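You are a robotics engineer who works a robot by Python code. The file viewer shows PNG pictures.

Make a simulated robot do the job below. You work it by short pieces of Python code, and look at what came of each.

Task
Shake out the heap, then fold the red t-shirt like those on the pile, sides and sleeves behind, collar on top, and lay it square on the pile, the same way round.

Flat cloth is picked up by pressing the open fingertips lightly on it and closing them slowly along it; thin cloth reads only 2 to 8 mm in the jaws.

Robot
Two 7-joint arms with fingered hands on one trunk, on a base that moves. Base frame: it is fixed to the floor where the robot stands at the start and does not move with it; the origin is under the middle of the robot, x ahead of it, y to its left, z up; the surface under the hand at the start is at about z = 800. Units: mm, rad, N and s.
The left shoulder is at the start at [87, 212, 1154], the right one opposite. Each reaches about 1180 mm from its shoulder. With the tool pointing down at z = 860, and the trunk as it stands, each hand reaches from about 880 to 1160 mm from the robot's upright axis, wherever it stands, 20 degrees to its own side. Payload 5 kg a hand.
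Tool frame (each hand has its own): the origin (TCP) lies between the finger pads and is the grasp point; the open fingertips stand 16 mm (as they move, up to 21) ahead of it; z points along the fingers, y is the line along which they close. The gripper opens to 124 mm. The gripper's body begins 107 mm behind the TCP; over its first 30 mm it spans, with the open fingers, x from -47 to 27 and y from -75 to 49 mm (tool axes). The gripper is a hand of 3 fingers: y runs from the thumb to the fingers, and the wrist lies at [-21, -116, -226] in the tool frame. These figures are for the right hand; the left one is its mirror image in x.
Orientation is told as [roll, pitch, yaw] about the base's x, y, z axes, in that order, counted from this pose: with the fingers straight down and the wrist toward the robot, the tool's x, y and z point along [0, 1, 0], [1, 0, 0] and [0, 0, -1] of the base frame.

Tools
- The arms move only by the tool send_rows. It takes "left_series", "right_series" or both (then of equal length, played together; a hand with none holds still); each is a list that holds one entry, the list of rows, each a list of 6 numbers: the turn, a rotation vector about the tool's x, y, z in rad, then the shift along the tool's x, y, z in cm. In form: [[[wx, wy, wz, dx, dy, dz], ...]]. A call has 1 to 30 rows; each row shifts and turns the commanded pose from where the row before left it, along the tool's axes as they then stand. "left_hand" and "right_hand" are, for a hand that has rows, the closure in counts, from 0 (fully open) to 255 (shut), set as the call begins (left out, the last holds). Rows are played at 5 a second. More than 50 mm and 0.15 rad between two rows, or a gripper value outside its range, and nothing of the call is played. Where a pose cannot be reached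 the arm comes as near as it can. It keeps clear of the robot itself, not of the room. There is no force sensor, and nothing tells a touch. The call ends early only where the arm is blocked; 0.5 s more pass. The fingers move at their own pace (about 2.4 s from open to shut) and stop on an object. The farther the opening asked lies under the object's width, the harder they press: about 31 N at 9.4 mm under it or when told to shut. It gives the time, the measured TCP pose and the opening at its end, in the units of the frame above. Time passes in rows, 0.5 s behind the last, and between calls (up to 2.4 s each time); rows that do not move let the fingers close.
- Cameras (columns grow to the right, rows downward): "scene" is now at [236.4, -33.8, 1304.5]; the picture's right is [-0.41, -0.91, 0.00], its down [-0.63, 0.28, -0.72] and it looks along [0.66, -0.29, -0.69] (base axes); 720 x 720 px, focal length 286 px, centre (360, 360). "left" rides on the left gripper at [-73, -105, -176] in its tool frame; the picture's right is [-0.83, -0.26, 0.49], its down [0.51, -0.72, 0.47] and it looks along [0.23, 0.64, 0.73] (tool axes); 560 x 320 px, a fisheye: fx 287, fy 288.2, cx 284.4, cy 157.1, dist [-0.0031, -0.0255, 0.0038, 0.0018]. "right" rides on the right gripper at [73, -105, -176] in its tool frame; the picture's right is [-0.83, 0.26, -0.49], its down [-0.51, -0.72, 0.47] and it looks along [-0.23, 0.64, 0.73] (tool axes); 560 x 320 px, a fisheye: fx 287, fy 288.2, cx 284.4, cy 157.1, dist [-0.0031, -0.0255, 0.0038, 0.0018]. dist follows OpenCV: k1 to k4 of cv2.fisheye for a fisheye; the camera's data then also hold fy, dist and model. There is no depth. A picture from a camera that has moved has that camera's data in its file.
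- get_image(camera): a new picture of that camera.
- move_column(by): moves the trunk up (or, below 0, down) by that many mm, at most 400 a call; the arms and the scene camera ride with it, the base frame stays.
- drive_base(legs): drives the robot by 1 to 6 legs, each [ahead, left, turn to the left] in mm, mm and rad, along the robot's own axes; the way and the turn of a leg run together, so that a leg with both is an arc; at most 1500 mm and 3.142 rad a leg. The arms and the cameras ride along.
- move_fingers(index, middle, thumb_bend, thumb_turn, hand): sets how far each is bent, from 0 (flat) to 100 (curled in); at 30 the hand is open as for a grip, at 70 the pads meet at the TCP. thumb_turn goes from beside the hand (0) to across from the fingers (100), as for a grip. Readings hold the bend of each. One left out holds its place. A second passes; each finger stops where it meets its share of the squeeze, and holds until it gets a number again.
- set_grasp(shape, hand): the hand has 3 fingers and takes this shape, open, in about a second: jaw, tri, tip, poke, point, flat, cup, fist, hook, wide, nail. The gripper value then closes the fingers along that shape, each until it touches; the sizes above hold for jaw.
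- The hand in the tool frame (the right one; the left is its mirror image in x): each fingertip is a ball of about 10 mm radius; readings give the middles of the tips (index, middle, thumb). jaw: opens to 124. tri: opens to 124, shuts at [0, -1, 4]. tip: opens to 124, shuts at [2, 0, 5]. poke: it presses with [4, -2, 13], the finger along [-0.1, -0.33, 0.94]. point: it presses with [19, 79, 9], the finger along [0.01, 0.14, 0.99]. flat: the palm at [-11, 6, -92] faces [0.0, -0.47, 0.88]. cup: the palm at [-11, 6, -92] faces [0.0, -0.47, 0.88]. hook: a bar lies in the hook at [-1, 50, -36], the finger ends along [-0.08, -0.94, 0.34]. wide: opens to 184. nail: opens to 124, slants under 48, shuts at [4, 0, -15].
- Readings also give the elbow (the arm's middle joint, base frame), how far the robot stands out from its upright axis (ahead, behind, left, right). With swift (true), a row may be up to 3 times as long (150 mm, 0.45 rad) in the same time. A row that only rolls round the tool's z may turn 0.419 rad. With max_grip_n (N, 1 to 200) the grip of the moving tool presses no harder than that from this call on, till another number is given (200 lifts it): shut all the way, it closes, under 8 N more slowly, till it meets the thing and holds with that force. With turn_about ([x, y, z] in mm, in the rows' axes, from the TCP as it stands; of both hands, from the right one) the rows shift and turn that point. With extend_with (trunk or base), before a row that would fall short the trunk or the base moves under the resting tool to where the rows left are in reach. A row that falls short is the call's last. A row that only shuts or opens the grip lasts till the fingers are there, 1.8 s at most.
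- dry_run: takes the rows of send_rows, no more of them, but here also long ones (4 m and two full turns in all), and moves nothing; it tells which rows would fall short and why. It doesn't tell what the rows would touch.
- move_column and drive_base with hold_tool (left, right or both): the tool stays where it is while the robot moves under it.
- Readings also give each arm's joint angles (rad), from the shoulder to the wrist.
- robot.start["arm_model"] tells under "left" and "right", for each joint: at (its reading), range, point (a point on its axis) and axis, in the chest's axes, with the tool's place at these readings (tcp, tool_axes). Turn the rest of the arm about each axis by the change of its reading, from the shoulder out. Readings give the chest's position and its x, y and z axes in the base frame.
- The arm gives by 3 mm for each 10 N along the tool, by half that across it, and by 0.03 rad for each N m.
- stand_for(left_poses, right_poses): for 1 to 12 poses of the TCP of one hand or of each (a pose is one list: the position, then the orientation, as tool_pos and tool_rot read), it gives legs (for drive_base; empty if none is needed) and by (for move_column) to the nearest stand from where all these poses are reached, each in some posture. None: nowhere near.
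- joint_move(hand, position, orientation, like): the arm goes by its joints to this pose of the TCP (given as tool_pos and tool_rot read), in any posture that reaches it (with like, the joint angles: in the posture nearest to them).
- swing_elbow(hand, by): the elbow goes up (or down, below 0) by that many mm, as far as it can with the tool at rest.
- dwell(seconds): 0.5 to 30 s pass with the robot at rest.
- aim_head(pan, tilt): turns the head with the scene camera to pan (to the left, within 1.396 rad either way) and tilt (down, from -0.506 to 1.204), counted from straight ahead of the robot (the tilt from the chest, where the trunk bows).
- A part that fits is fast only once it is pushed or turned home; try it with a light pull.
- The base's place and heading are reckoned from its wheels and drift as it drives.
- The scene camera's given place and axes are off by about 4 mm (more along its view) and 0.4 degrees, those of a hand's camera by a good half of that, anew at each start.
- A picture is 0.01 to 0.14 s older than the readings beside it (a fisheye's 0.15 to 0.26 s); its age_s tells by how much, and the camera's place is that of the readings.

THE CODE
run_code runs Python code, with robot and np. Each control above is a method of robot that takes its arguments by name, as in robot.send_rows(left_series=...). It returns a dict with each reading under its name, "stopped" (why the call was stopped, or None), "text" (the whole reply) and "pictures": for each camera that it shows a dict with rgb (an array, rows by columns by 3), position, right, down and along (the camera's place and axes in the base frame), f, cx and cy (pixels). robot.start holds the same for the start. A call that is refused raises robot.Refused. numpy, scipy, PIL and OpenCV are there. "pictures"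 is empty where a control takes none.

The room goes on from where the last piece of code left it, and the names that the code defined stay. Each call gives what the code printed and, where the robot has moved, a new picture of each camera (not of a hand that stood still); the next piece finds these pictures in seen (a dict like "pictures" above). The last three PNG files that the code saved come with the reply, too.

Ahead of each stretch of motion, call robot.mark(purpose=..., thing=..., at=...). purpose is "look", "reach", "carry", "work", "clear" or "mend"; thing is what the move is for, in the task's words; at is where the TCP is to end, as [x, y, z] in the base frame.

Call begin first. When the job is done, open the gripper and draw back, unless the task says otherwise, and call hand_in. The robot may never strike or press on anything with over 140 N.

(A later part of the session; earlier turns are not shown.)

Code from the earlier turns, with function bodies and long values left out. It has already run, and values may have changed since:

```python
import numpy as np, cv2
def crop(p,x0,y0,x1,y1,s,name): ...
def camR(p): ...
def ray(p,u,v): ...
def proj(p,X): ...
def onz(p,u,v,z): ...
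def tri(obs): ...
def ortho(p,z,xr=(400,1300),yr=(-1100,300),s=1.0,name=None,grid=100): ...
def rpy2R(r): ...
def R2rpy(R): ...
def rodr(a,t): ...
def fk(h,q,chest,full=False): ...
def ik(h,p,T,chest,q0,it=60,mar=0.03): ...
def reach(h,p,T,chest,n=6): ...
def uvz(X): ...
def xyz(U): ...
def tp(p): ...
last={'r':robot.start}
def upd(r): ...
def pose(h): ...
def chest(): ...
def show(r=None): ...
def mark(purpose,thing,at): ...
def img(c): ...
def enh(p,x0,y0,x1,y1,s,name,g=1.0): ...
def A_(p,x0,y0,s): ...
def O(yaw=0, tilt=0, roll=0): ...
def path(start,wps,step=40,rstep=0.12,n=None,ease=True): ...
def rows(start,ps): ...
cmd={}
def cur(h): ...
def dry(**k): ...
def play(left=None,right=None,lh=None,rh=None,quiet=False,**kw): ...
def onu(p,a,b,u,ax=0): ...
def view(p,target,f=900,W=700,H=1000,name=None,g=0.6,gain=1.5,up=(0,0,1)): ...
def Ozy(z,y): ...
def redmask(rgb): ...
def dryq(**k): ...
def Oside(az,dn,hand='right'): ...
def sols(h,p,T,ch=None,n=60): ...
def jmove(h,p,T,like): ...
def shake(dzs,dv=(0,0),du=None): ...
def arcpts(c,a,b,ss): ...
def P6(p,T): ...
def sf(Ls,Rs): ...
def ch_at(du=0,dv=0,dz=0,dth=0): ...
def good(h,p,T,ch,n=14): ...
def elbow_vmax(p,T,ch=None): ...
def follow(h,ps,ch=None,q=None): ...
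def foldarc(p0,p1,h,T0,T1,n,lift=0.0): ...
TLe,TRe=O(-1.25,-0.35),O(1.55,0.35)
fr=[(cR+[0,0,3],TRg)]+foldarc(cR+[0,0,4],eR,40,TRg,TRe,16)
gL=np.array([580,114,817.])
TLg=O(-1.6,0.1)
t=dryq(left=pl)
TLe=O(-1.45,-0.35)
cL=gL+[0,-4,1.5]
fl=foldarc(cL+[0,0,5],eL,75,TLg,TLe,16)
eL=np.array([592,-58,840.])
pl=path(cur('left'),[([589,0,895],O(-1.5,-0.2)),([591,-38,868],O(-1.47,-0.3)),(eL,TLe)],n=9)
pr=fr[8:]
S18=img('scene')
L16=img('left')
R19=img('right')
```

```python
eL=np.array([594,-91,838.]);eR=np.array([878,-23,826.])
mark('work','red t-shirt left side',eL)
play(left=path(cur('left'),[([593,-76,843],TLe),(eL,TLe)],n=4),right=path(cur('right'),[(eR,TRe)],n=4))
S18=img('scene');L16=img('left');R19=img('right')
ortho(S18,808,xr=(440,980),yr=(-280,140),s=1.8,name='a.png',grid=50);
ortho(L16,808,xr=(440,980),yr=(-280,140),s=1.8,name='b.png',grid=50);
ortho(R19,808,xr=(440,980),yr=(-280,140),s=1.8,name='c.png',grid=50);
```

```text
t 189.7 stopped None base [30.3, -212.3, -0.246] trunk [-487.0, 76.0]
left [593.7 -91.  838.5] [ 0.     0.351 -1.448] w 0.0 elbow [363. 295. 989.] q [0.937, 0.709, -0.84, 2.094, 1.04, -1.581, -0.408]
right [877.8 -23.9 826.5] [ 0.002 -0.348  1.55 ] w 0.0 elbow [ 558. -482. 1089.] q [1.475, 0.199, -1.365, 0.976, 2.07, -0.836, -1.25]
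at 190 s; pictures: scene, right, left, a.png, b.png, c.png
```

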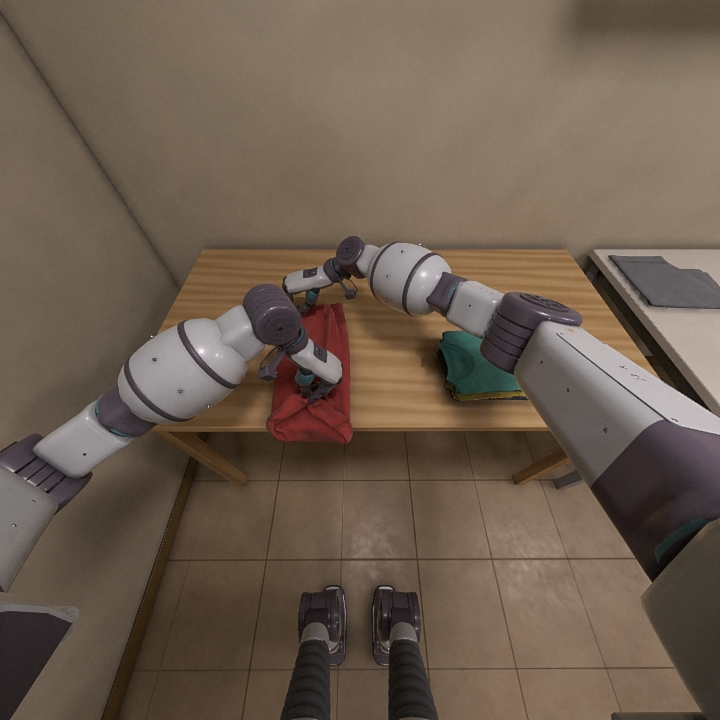

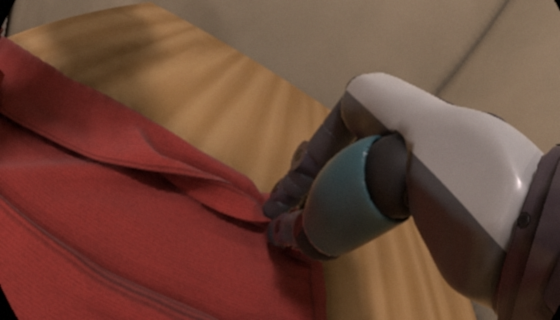

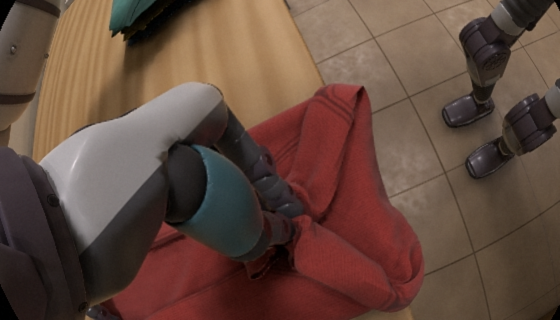

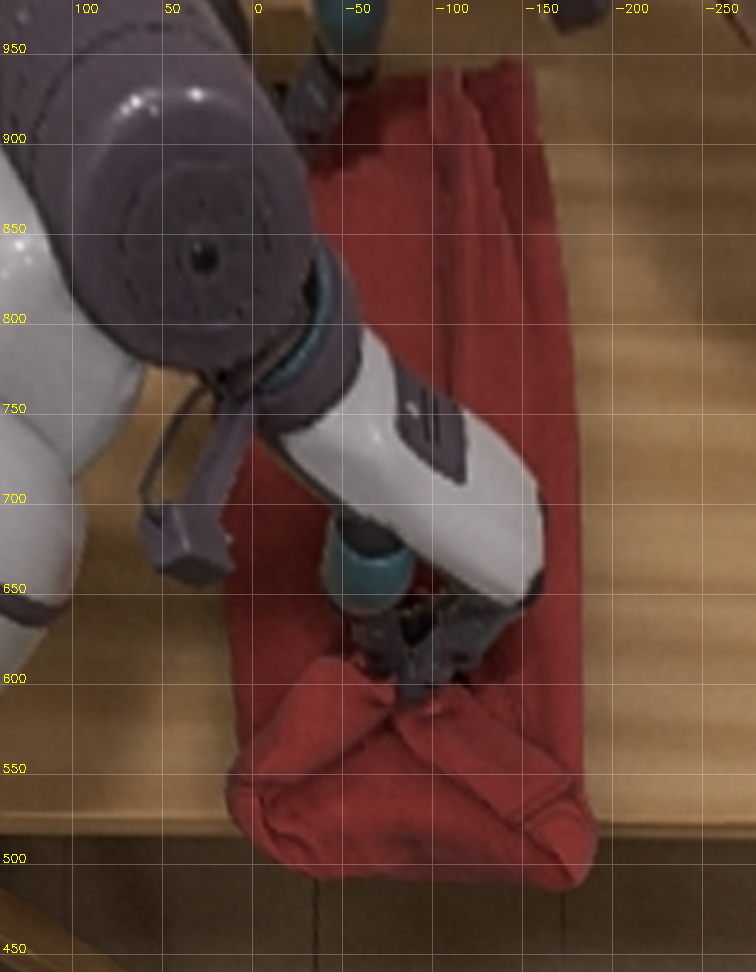

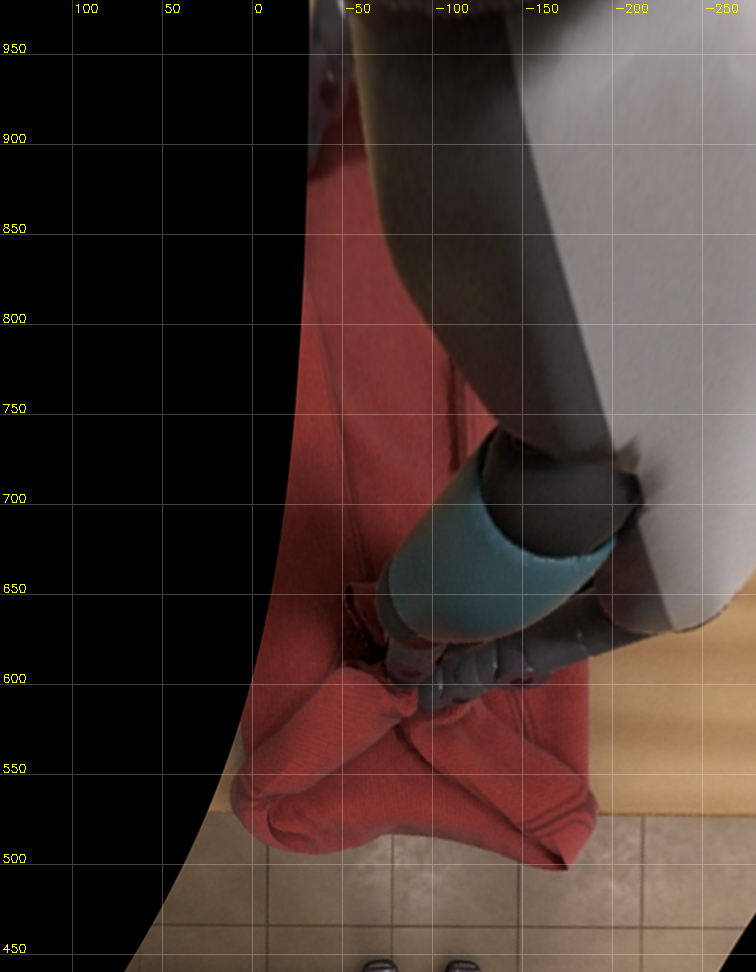

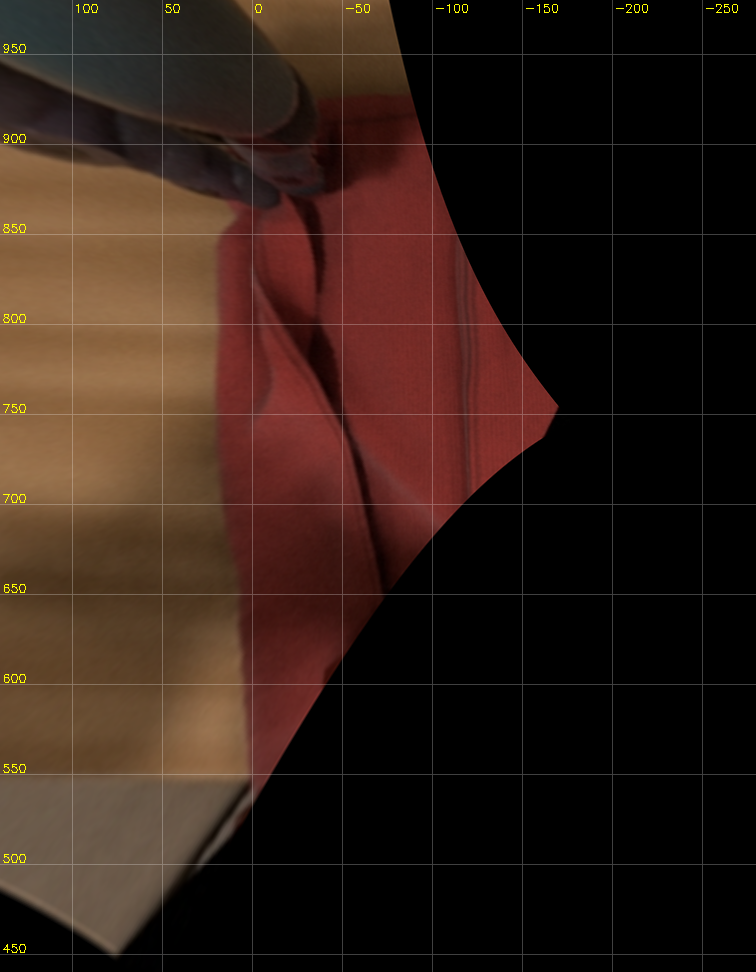

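```python
pL,TL_=cur('left');pR,TR_=cur('right')
rl=[(pL+[0,-1,0],TL_),(pL+[0,-4,1],TL_),(pL+[0,-8,3],TL_)];rr=[(pR+[0,-1,1],TR_),(pR+[0,-4,3],TR_),(pR+[0,-8,6],TR_)]
pl=rl+path(rl[-1],[(pL+[0,-20,50],TL_),([700,-30,940],O(-1.0,-0.1)),([880,50,930],O(-0.55,0.0))],n=13)
pr=rr+path(rr[-1],[(pR+[0,-25,45],TR_),([890,-140,925],O(1.0,0.1)),([900,-190,930],O(0.65,0.0))],n=13)
t=dryq(left=pl,right=pr);print(t)
if 'every row' in t:
    mark('reach','red t-shirt hem',pl[-1][0])
    play(left=pl,right=pr,lh=180,rh=180)
    S19=img('scene');L17=img('left');R20=img('right')
    ortho(S19,808,xr=(440,980),yr=(-280,140),s=1.8,name='a.png',grid=50);
    ortho(L17,806,xr=(700,980),yr=(-230,90),s=3,name='b.png',grid=20);
    ortho(R20,806,xr=(700,980),yr=(-230,90),s=3,name='c.png',grid=20);
```

```text
every row is in reach
t 193.5 stopped None base [30.3, -212.2, -0.246] trunk [-487.0, 76.0]
left [878.8  50.3 930.9] [-0.003  0.    -0.552] w 37.7 elbow [ 404.  291. 1020.] q [1.051, 0.681, -0.494, 1.632, 0.955, -1.293, -0.087]
right [ 899.7 -189.7  930. ] [-0.002  0.     0.653] w 37.7 elbow [ 566. -618. 1282.] q [1.929, 0.492, -1.854, 1.515, 1.234, -0.695, 0.555]
at 194 s; pictures: scene, right, left, a.png, b.png, c.png
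```

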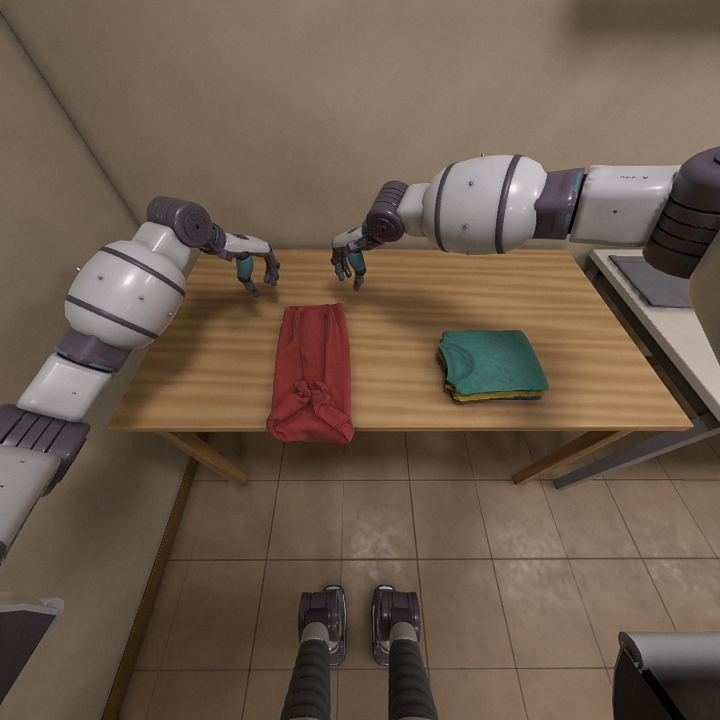

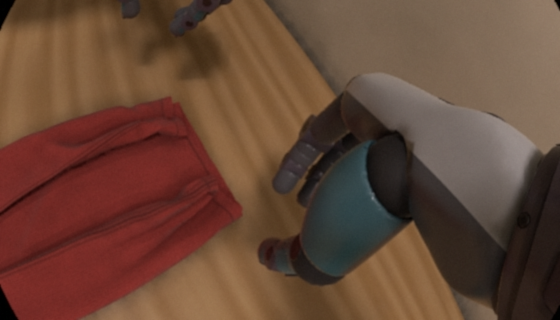

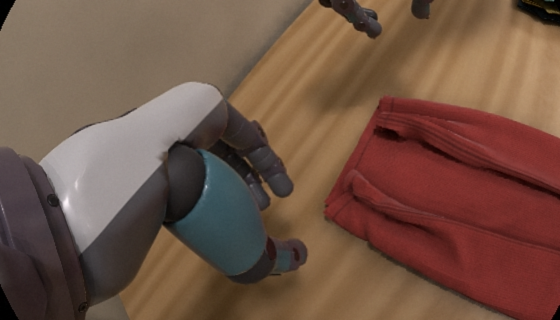

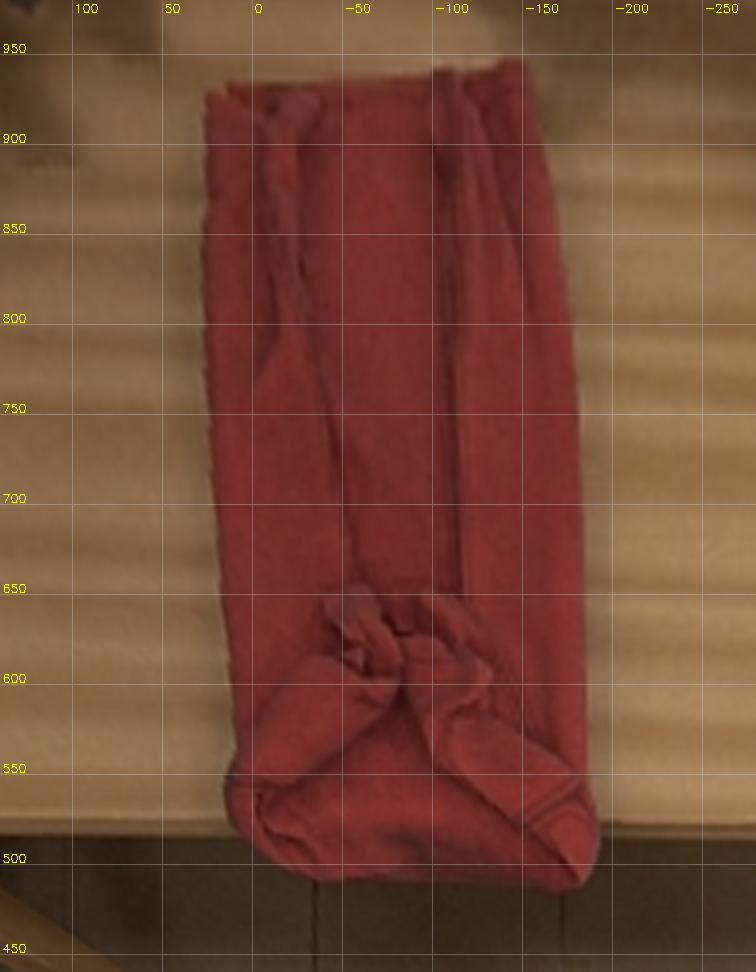

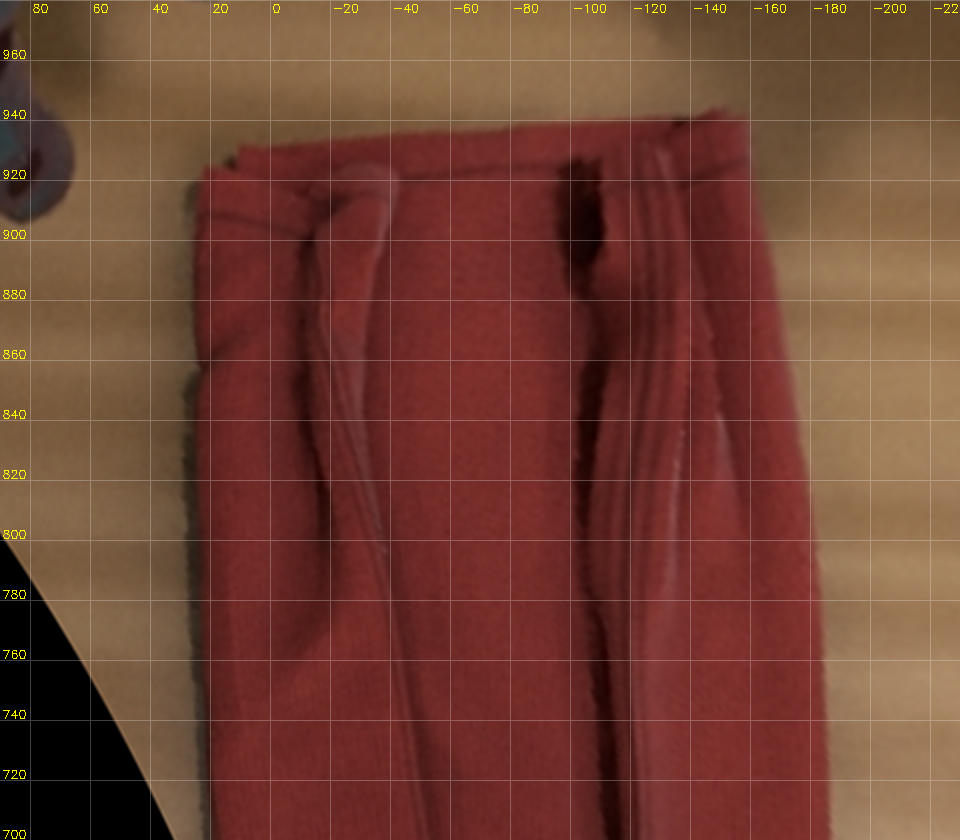

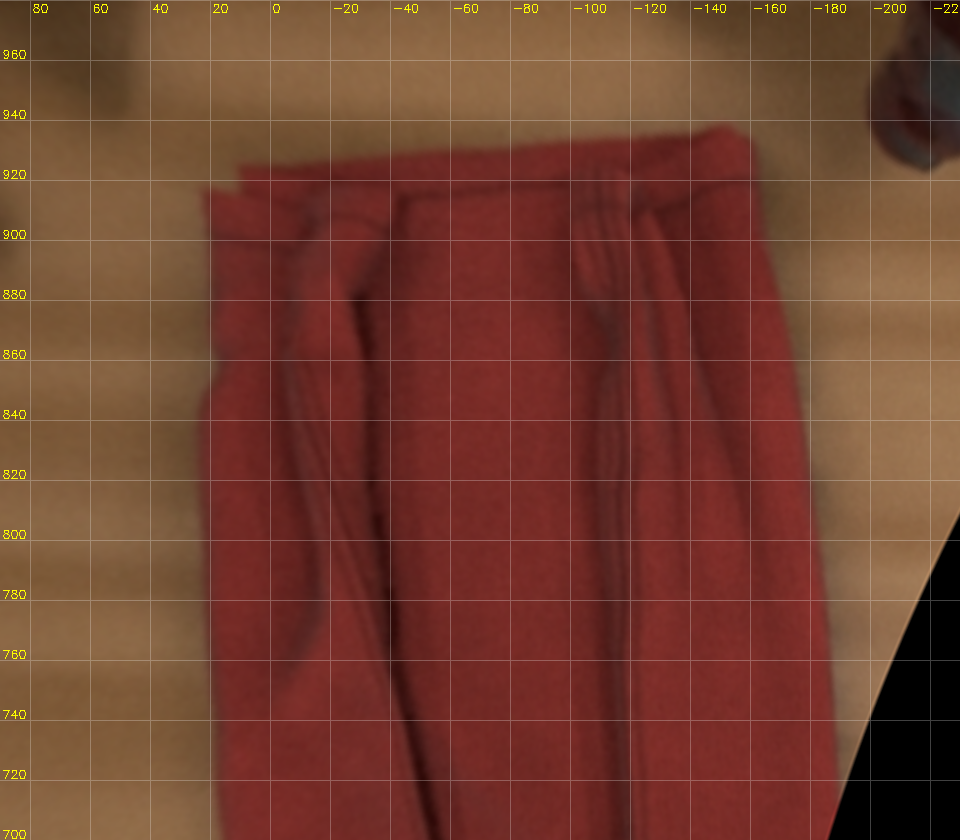

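```python
ims=[img('scene') for i in range(4)]
S19=dict(ims[0]);S19['rgb']=np.mean([i['rgb'] for i in ims],0).astype(np.uint8)
view(S19,[570,-85,810],f=2600,W=1000,H=900,name='a.png',gain=1.7,g=0.8);
view(L16,[560,-85,810],f=800,W=1000,H=800,name='b.png',gain=1.7,up=(1,0,0));
```

```text
at 194 s; pictures: a.png, b.png
```

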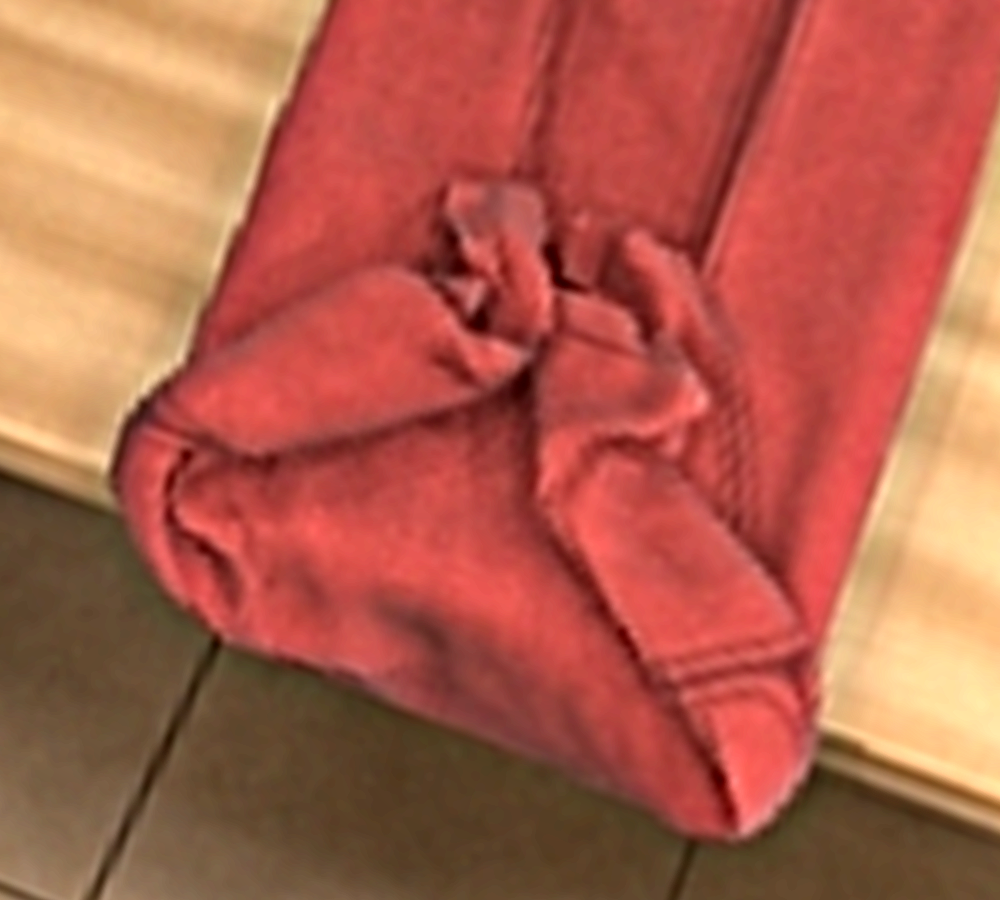

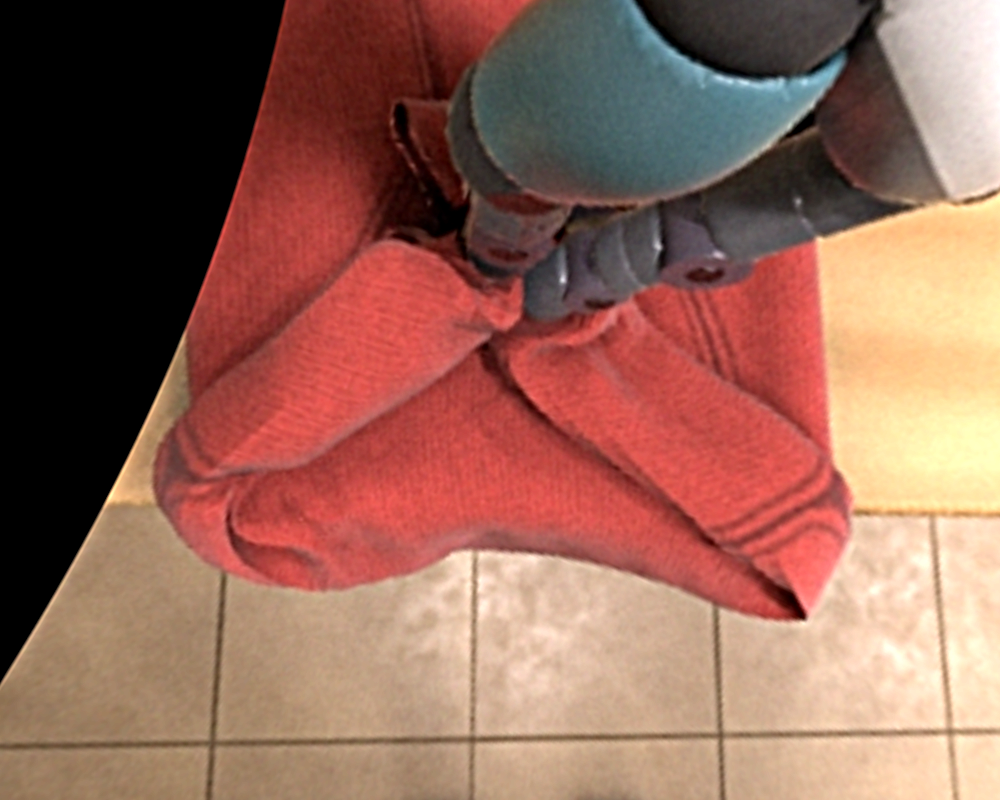

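```python
Va=view(S18,[570,-85,810],f=2600,W=1000,H=900,name='a.png',gain=1.7,g=0.8)
Vb=view(L16,[560,-85,810],f=800,W=1000,H=800,gain=1.7,up=(1,0,0))
print('ridge A',tri([(Va,395,262),(Vb,390,238)]))
print('right corner',tri([(Va,735,838),(Vb,805,618)]))
print('seam B',tri([(Va,665,680),(Vb,718,540)]),tri([(Va,800,650),(Vb,835,478)]))
print('seam A',tri([(Va,185,448),(Vb,222,478)]))
Vc=view(R19,[600,-60,820],f=1200,W=800,H=800,name='b.png',gain=2.0)
```

```text
ridge A (array([580.3, -53.9, 877.1]), [np.float64(2.2), np.float64(2.2)])
right corner (array([ 494.9, -181.9,  791.5]), [np.float64(1.0), np.float64(1.0)])
seam B (array([ 520.5, -149.7,  810.8]), [np.float64(1.4), np.float64(1.4)]) (array([ 537.6, -181. ,  820.7]), [np.float64(0.9), np.float64(0.9)])
seam A (array([535.6,  -7.5, 817.8]), [np.float64(1.3), np.float64(1.3)])
at 194 s; pictures: a.png, b.png
```

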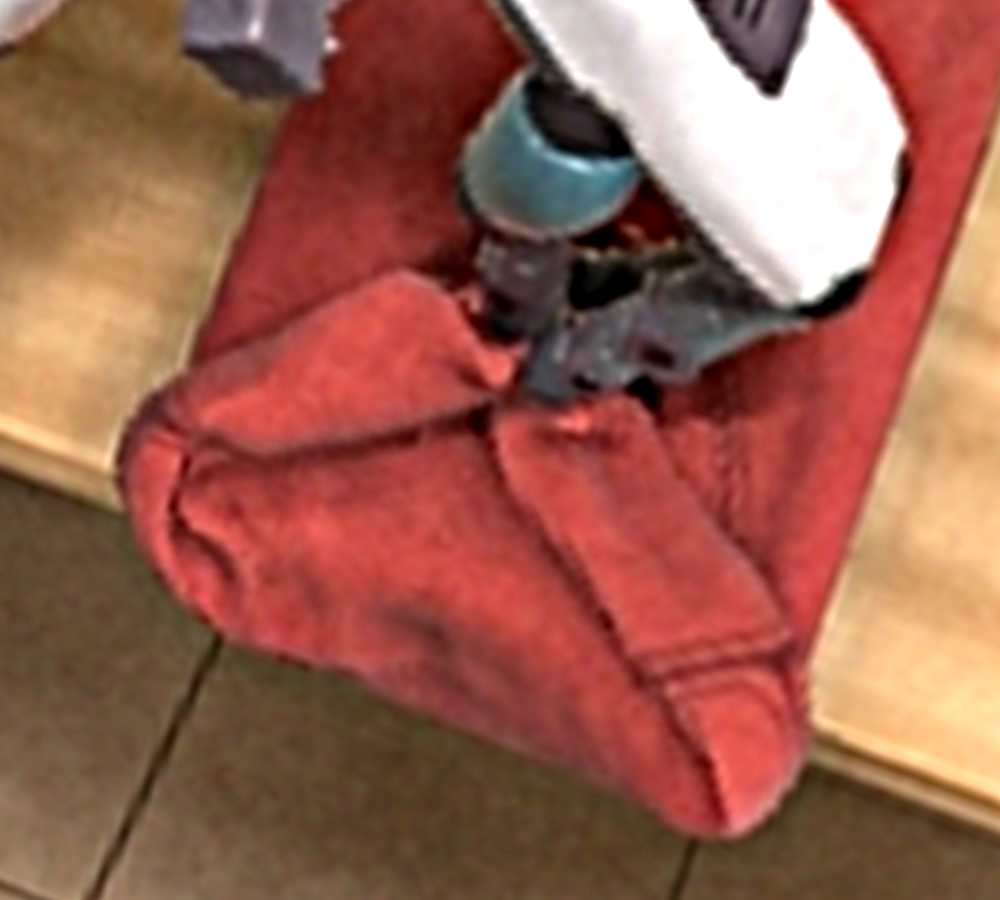

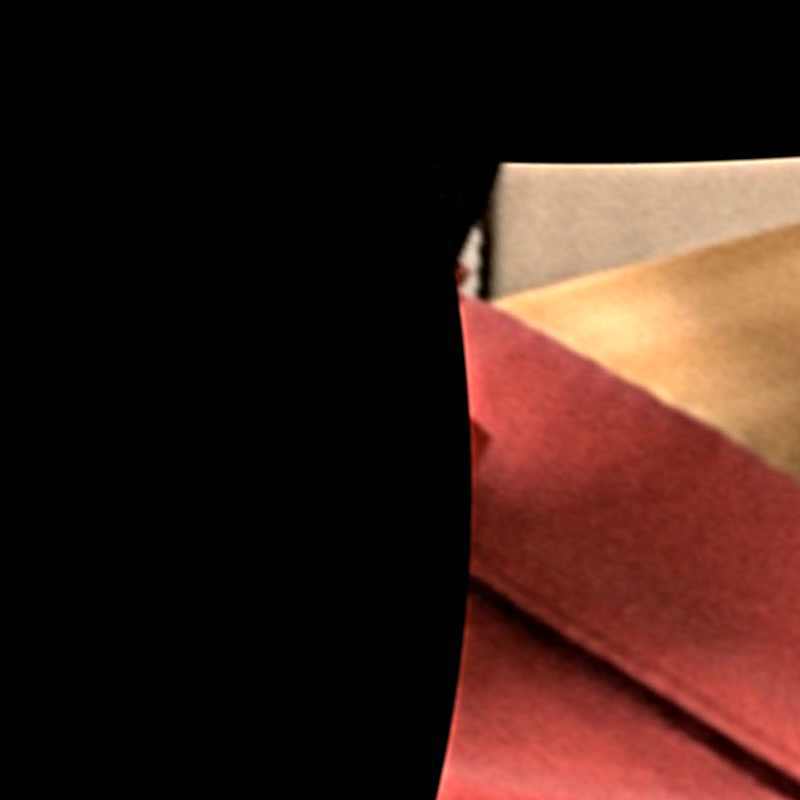

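```python
pl=path(cur('left'),[([760,30,935],O(-1.0,0)),([655,10,910],O(-1.4,0.0))],n=9)
t=dryq(left=pl);print(t,max(elbow_vmax(*x) for x in pl))
if 'every row' in t:
    mark('mend','red t-shirt left sleeve',pl[-1][0])
    play(left=pl)
    L18=img('left');S20=img('scene')
    Va=view(S20,[590,-85,810],f=2600,W=1000,H=900,name='a.png',gain=1.7,g=0.8)
    Vb=view(L18,[590,-85,810],f=1100,W=1100,H=800,name='b.png',gain=1.8)
```

```text
every row is in reach 432.04260456297453
t 195.8 stopped None base [30.3, -212.3, -0.246] trunk [-487.0, 76.0]
left [654.7  10.2 910.3] [ 0.009  0.004 -1.402] w 37.7 elbow [ 299.  367. 1028.] q [0.801, 0.894, -0.468, 2.005, 1.443, -1.368, -0.717]
right [ 899.9 -190.   930. ] [-0.002 -0.002  0.655] w 37.7 elbow [ 566. -618. 1282.] q [1.929, 0.492, -1.854, 1.515, 1.234, -0.695, 0.555]
at 196 s; pictures: scene, left, a.png, b.png
```

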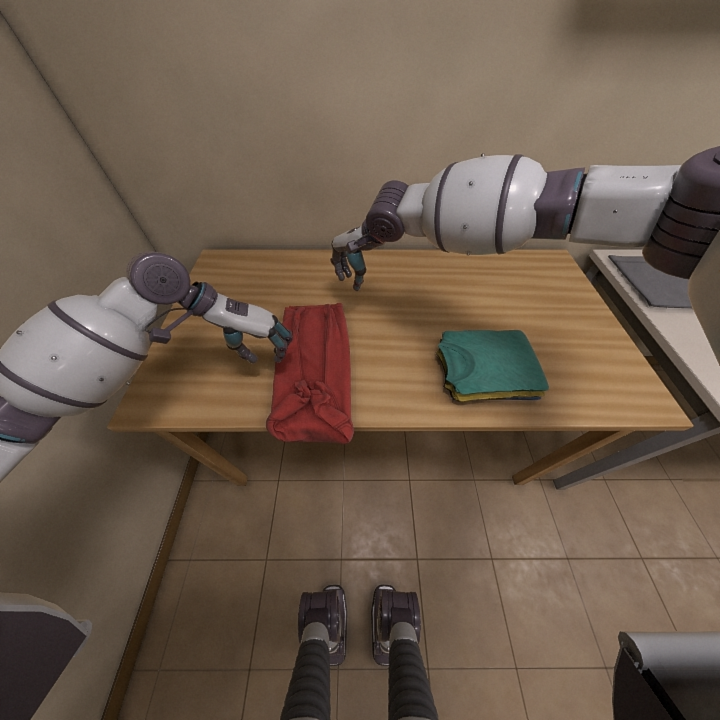

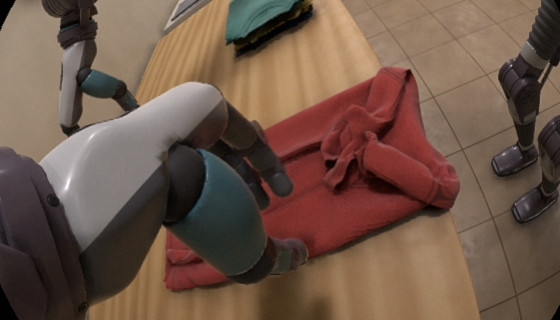

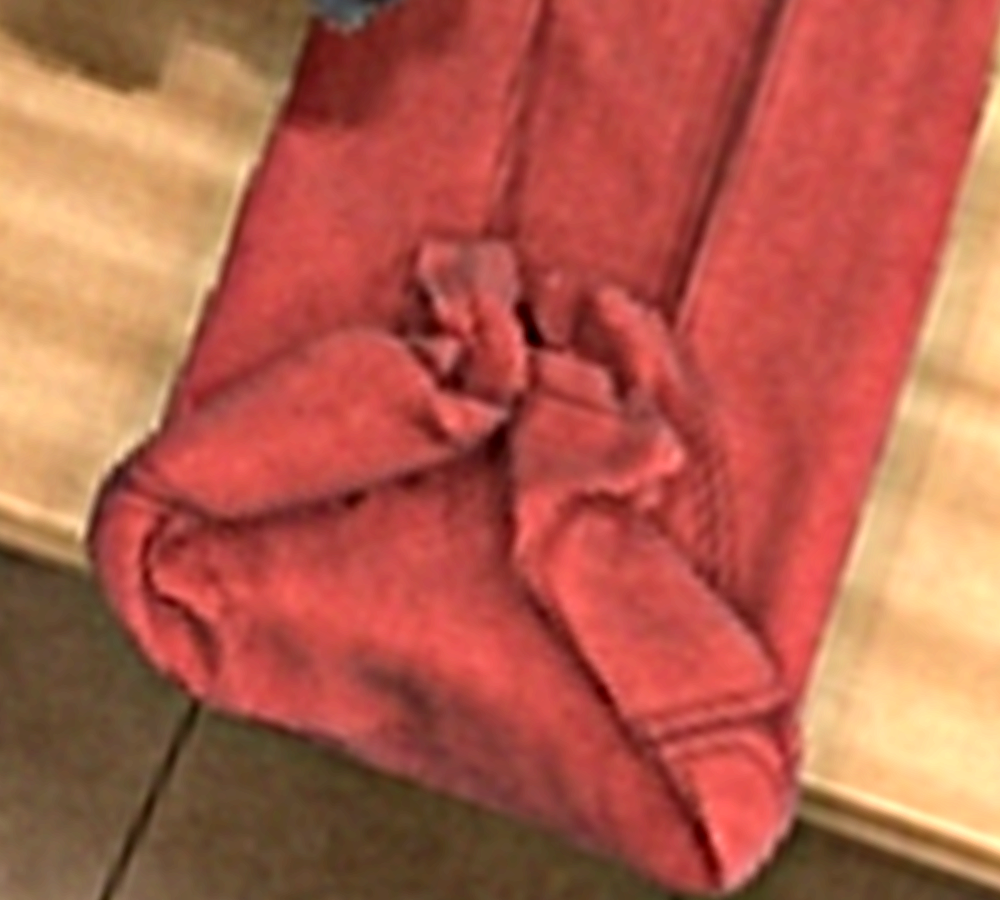

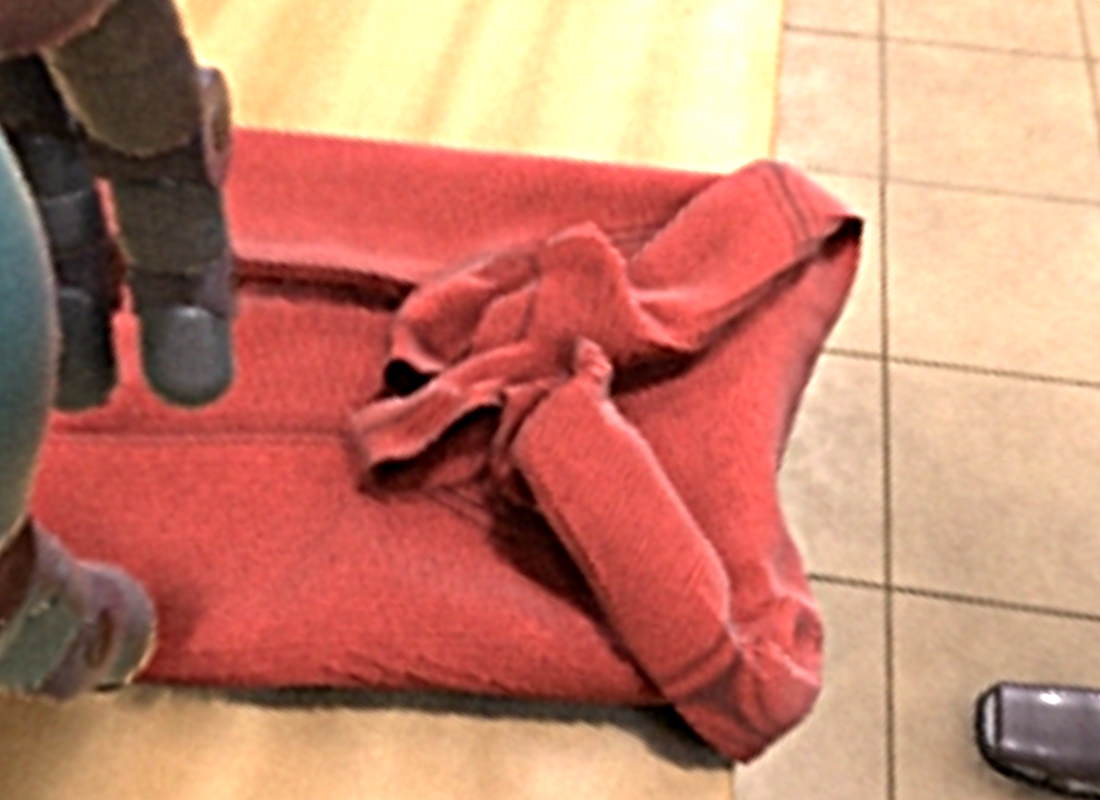

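```python
for n,a,b in [('A tip',(505,412),(585,340)),('A ridge',(365,330),(515,445)),('A cuff corner',(420,243),(372,470)),('A cuff 2',(512,242),(352,415)),('B peak',(682,455),(590,224)),('B underarm',(610,290),(420,285)),('right corner',(722,888),(862,220)),('seam A',(150,495),(735,640)),('left corner',(200,695),(820,625)),('B edge',(515,555),(690,352))]:
    print(n,tri([(Va,*a),(Vb,*b)]))
```

```text
A tip (array([582.4, -87.3, 841.3]), [np.float64(2.6), np.float64(2.6)])
A ridge (array([593.2, -45.1, 847.2]), [np.float64(0.3), np.float64(0.3)])
A cuff corner (array([634. , -43.8, 828.9]), [np.float64(1.3), np.float64(1.3)])
A cuff 2 (array([647.2, -66.2, 820.7]), [np.float64(2.4), np.float64(2.4)])
B peak (array([ 587.4, -135.3,  837.4]), [np.float64(3.5), np.float64(3.5)])
B underarm (array([ 631.7, -101.4,  838.8]), [np.float64(1.2), np.float64(1.2)])
right corner (array([ 492.7, -182.2,  800.6]), [np.float64(0.0), np.float64(0.0)])
seam A (array([533.4,  -6.4, 832.8]), [np.float64(0.3), np.float64(0.3)])
left corner (array([502.5, -31.4, 788.5]), [np.float64(2.4), np.float64(2.4)])
B edge (array([ 552. , -101.2,  822.8]), [np.float64(2.6), np.float64(2.6)])
at 196 s; pictures: none, as the robot has not moved
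```

```python
TLs=O(-1.3,0.0)
a=np.array([600,-48,838.]);b=np.array([566,-66,834.])
pl=path(cur('left'),[(a+[8,8,40],TLs),(a,TLs)],n=7);pl+=path(pl[-1],[(b,TLs)],n=5);pl+=path(pl[-1],[(b+[5,10,40],TLs),([630,0,915],O(-1.4,0))],n=6)
t=dryq(left=pl);print(t,max(elbow_vmax(*x) for x in pl))
if 'every row' in t:
    mark('work','red t-shirt left sleeve',b)
    play(left=pl,lh=240)
    L18=img('left');S20=img('scene')
    Va=view(S20,[590,-85,810],f=2600,W=1000,H=900,name='a.png',gain=1.7,g=0.8)
    Vb=view(L18,[590,-85,810],f=1100,W=1100,H=800,name='b.png',gain=1.8)
```

```text
every row is in reach 437.4813969506549
t 199.8 stopped None base [30.4, -212.3, -0.246] trunk [-487.0, 76.0]
left [6.293e+02 4.000e-01 9.146e+02] [-0.004  0.    -1.402] w 5.5 elbow [ 287.  375. 1030.] q [0.77, 0.915, -0.459, 2.072, 1.447, -1.358, -0.672]
right [ 900.3 -190.1  929.2] [-0.002  0.     0.655] w 37.7 elbow [ 566. -618. 1282.] q [1.93, 0.492, -1.854, 1.515, 1.234, -0.695, 0.555]
at 200 s; pictures: scene, left, a.png, b.png
```

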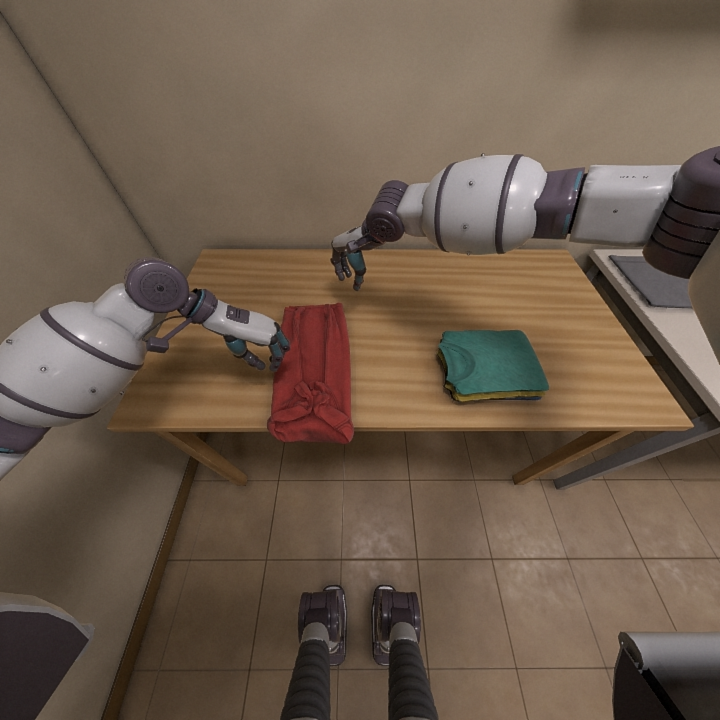

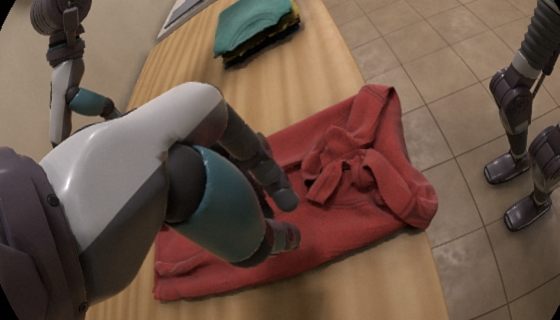

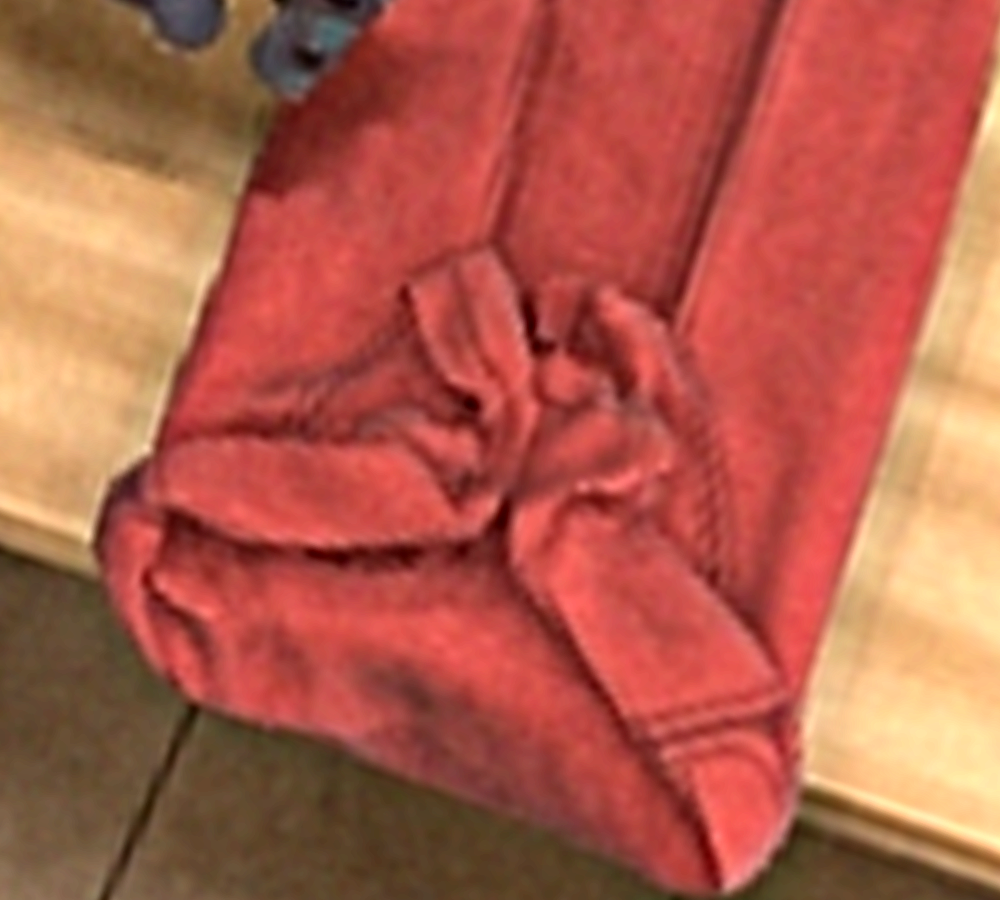

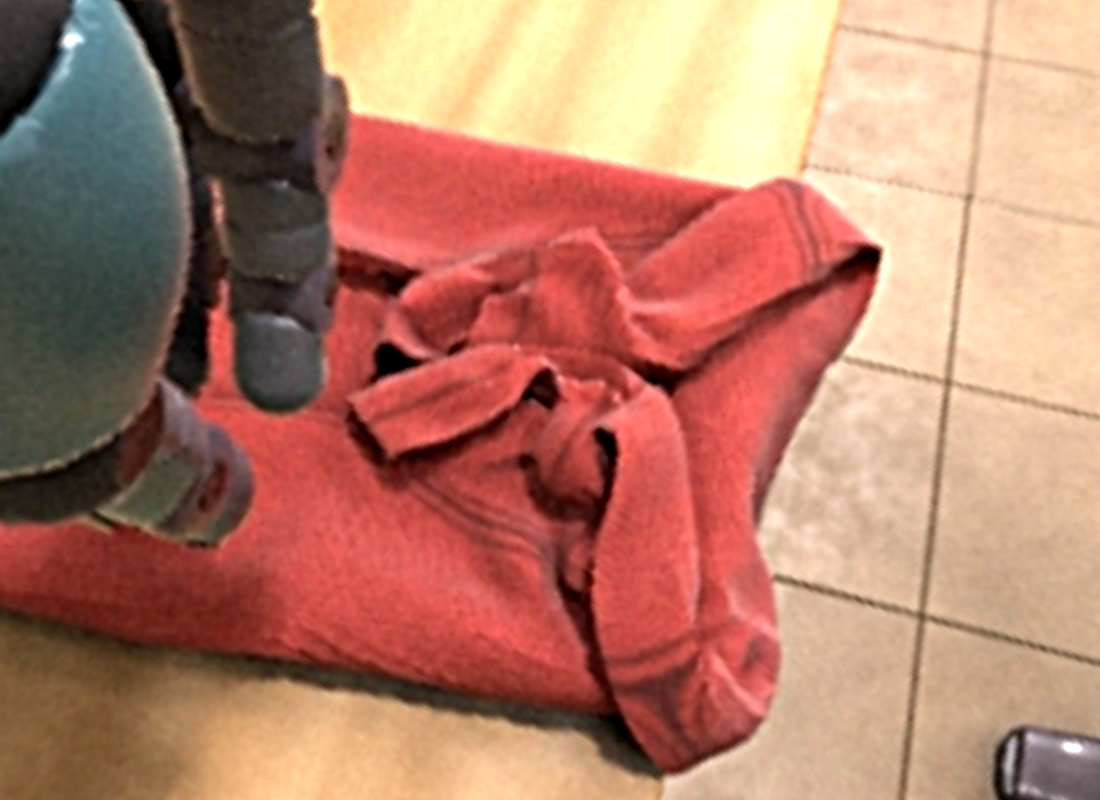

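```python
for n,a,b in [('A ridge',(400,448),(597,430)),('A tip',(490,525),(660,388)),('A cuff corner',(405,288),(388,460)),('A cuff 2',(490,247),(350,400)),('A cuff3',(475,400),(545,368)),('B peak',(668,450),(590,228)),('B underarm',(605,290),(410,285)),('A band',(155,470),(625,700))]:
    print(n,tri([(Va,*a),(Vb,*b)]))
```

```text
A ridge (array([570.1, -64.1, 833.1]), [np.float64(0.8), np.float64(0.8)])
A tip (array([559.6, -91.9, 821.4]), [np.float64(1.9), np.float64(1.9)])
A cuff corner (array([624.6, -44.4, 823.2]), [np.float64(1.4), np.float64(1.4)])
A cuff 2 (array([644.4, -61.7, 822.4]), [np.float64(0.5), np.float64(0.5)])
A cuff3 (array([589.2, -78.4, 836.1]), [np.float64(0.5), np.float64(0.5)])
B peak (array([ 590.9, -132.2,  837.1]), [np.float64(0.5), np.float64(0.5)])
B underarm (array([637.3, -99.2, 832.1]), [np.float64(0.6), np.float64(0.6)])
A band (array([546.7,   0.9, 817.6]), [np.float64(0.8), np.float64(0.8)])
at 200 s; pictures: none, as the robot has not moved
```

```python
TLs=O(-1.5,0.0);a=np.array([602,-104,830.])
pl=path(cur('left'),[(a+[4,15,45],TLs),(a,TLs)],n=7)+[(a,TLs)]
pl+=path(pl[-1],[(a+[8,15,55],TLs),([760,-10,930],O(-1.0,0)),([890,10,900],O(-0.45,0))],n=14)
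t=dryq(left=pl);print(t,max(elbow_vmax(*x) for x in pl))
if 'every row' in t:
    mark('work','red t-shirt sleeves',a)
    play(left=pl,lh=185)
    mark('reach','red t-shirt hem',[916,-8,818])
    r=upd(robot.drive_base(legs=[[-70,-50,0]],hold_tool='both'));cmd.clear();show()
    S21=img('scene');L19=img('left');R21=img('right')
    view(S21,[590,-85,810],f=2600,W=1000,H=900,name='a.png',gain=1.7,g=0.8)
    ortho(L19,804,xr=(800,980),yr=(-230,90),s=3,name='b.png',grid=20);
    ortho(R21,804,xr=(800,980),yr=(-230,90),s=3,name='c.png',grid=20);
```

```text
every row is in reach 430.5802072509562
t 204.7 stopped None base [30.4, -212.3, -0.246] trunk [-487.0, 76.0]
left [890.1   9.9 900.6] [-0.002  0.    -0.45 ] w 31.4 elbow [411. 260. 998.] q [1.033, 0.604, -0.524, 1.625, 0.801, -1.272, 0.052]
right [ 900.3 -190.3  929.4] [-0.002  0.     0.655] w 37.7 elbow [ 566. -618. 1282.] q [1.93, 0.492, -1.854, 1.515, 1.234, -0.695, 0.555]
t 207.3 stopped None base [-48.0, -249.1, -0.243] trunk [-487.0, 76.0]
left [890.8  10.9 900.1] [-0.    -0.003 -0.45 ] w 31.4 elbow [ 380.  196. 1024.] q [1.145, 0.567, -0.518, 1.367, 0.866, -1.215, -0.124]
right [ 901.1 -190.1  930. ] [-0.002  0.     0.655] w 37.7 elbow [ 524. -586. 1264.] q [1.888, 0.318, -1.803, 1.216, 1.388, -0.7, 0.358]
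at 207 s; pictures: scene, left, a.png, b.png, c.png
```

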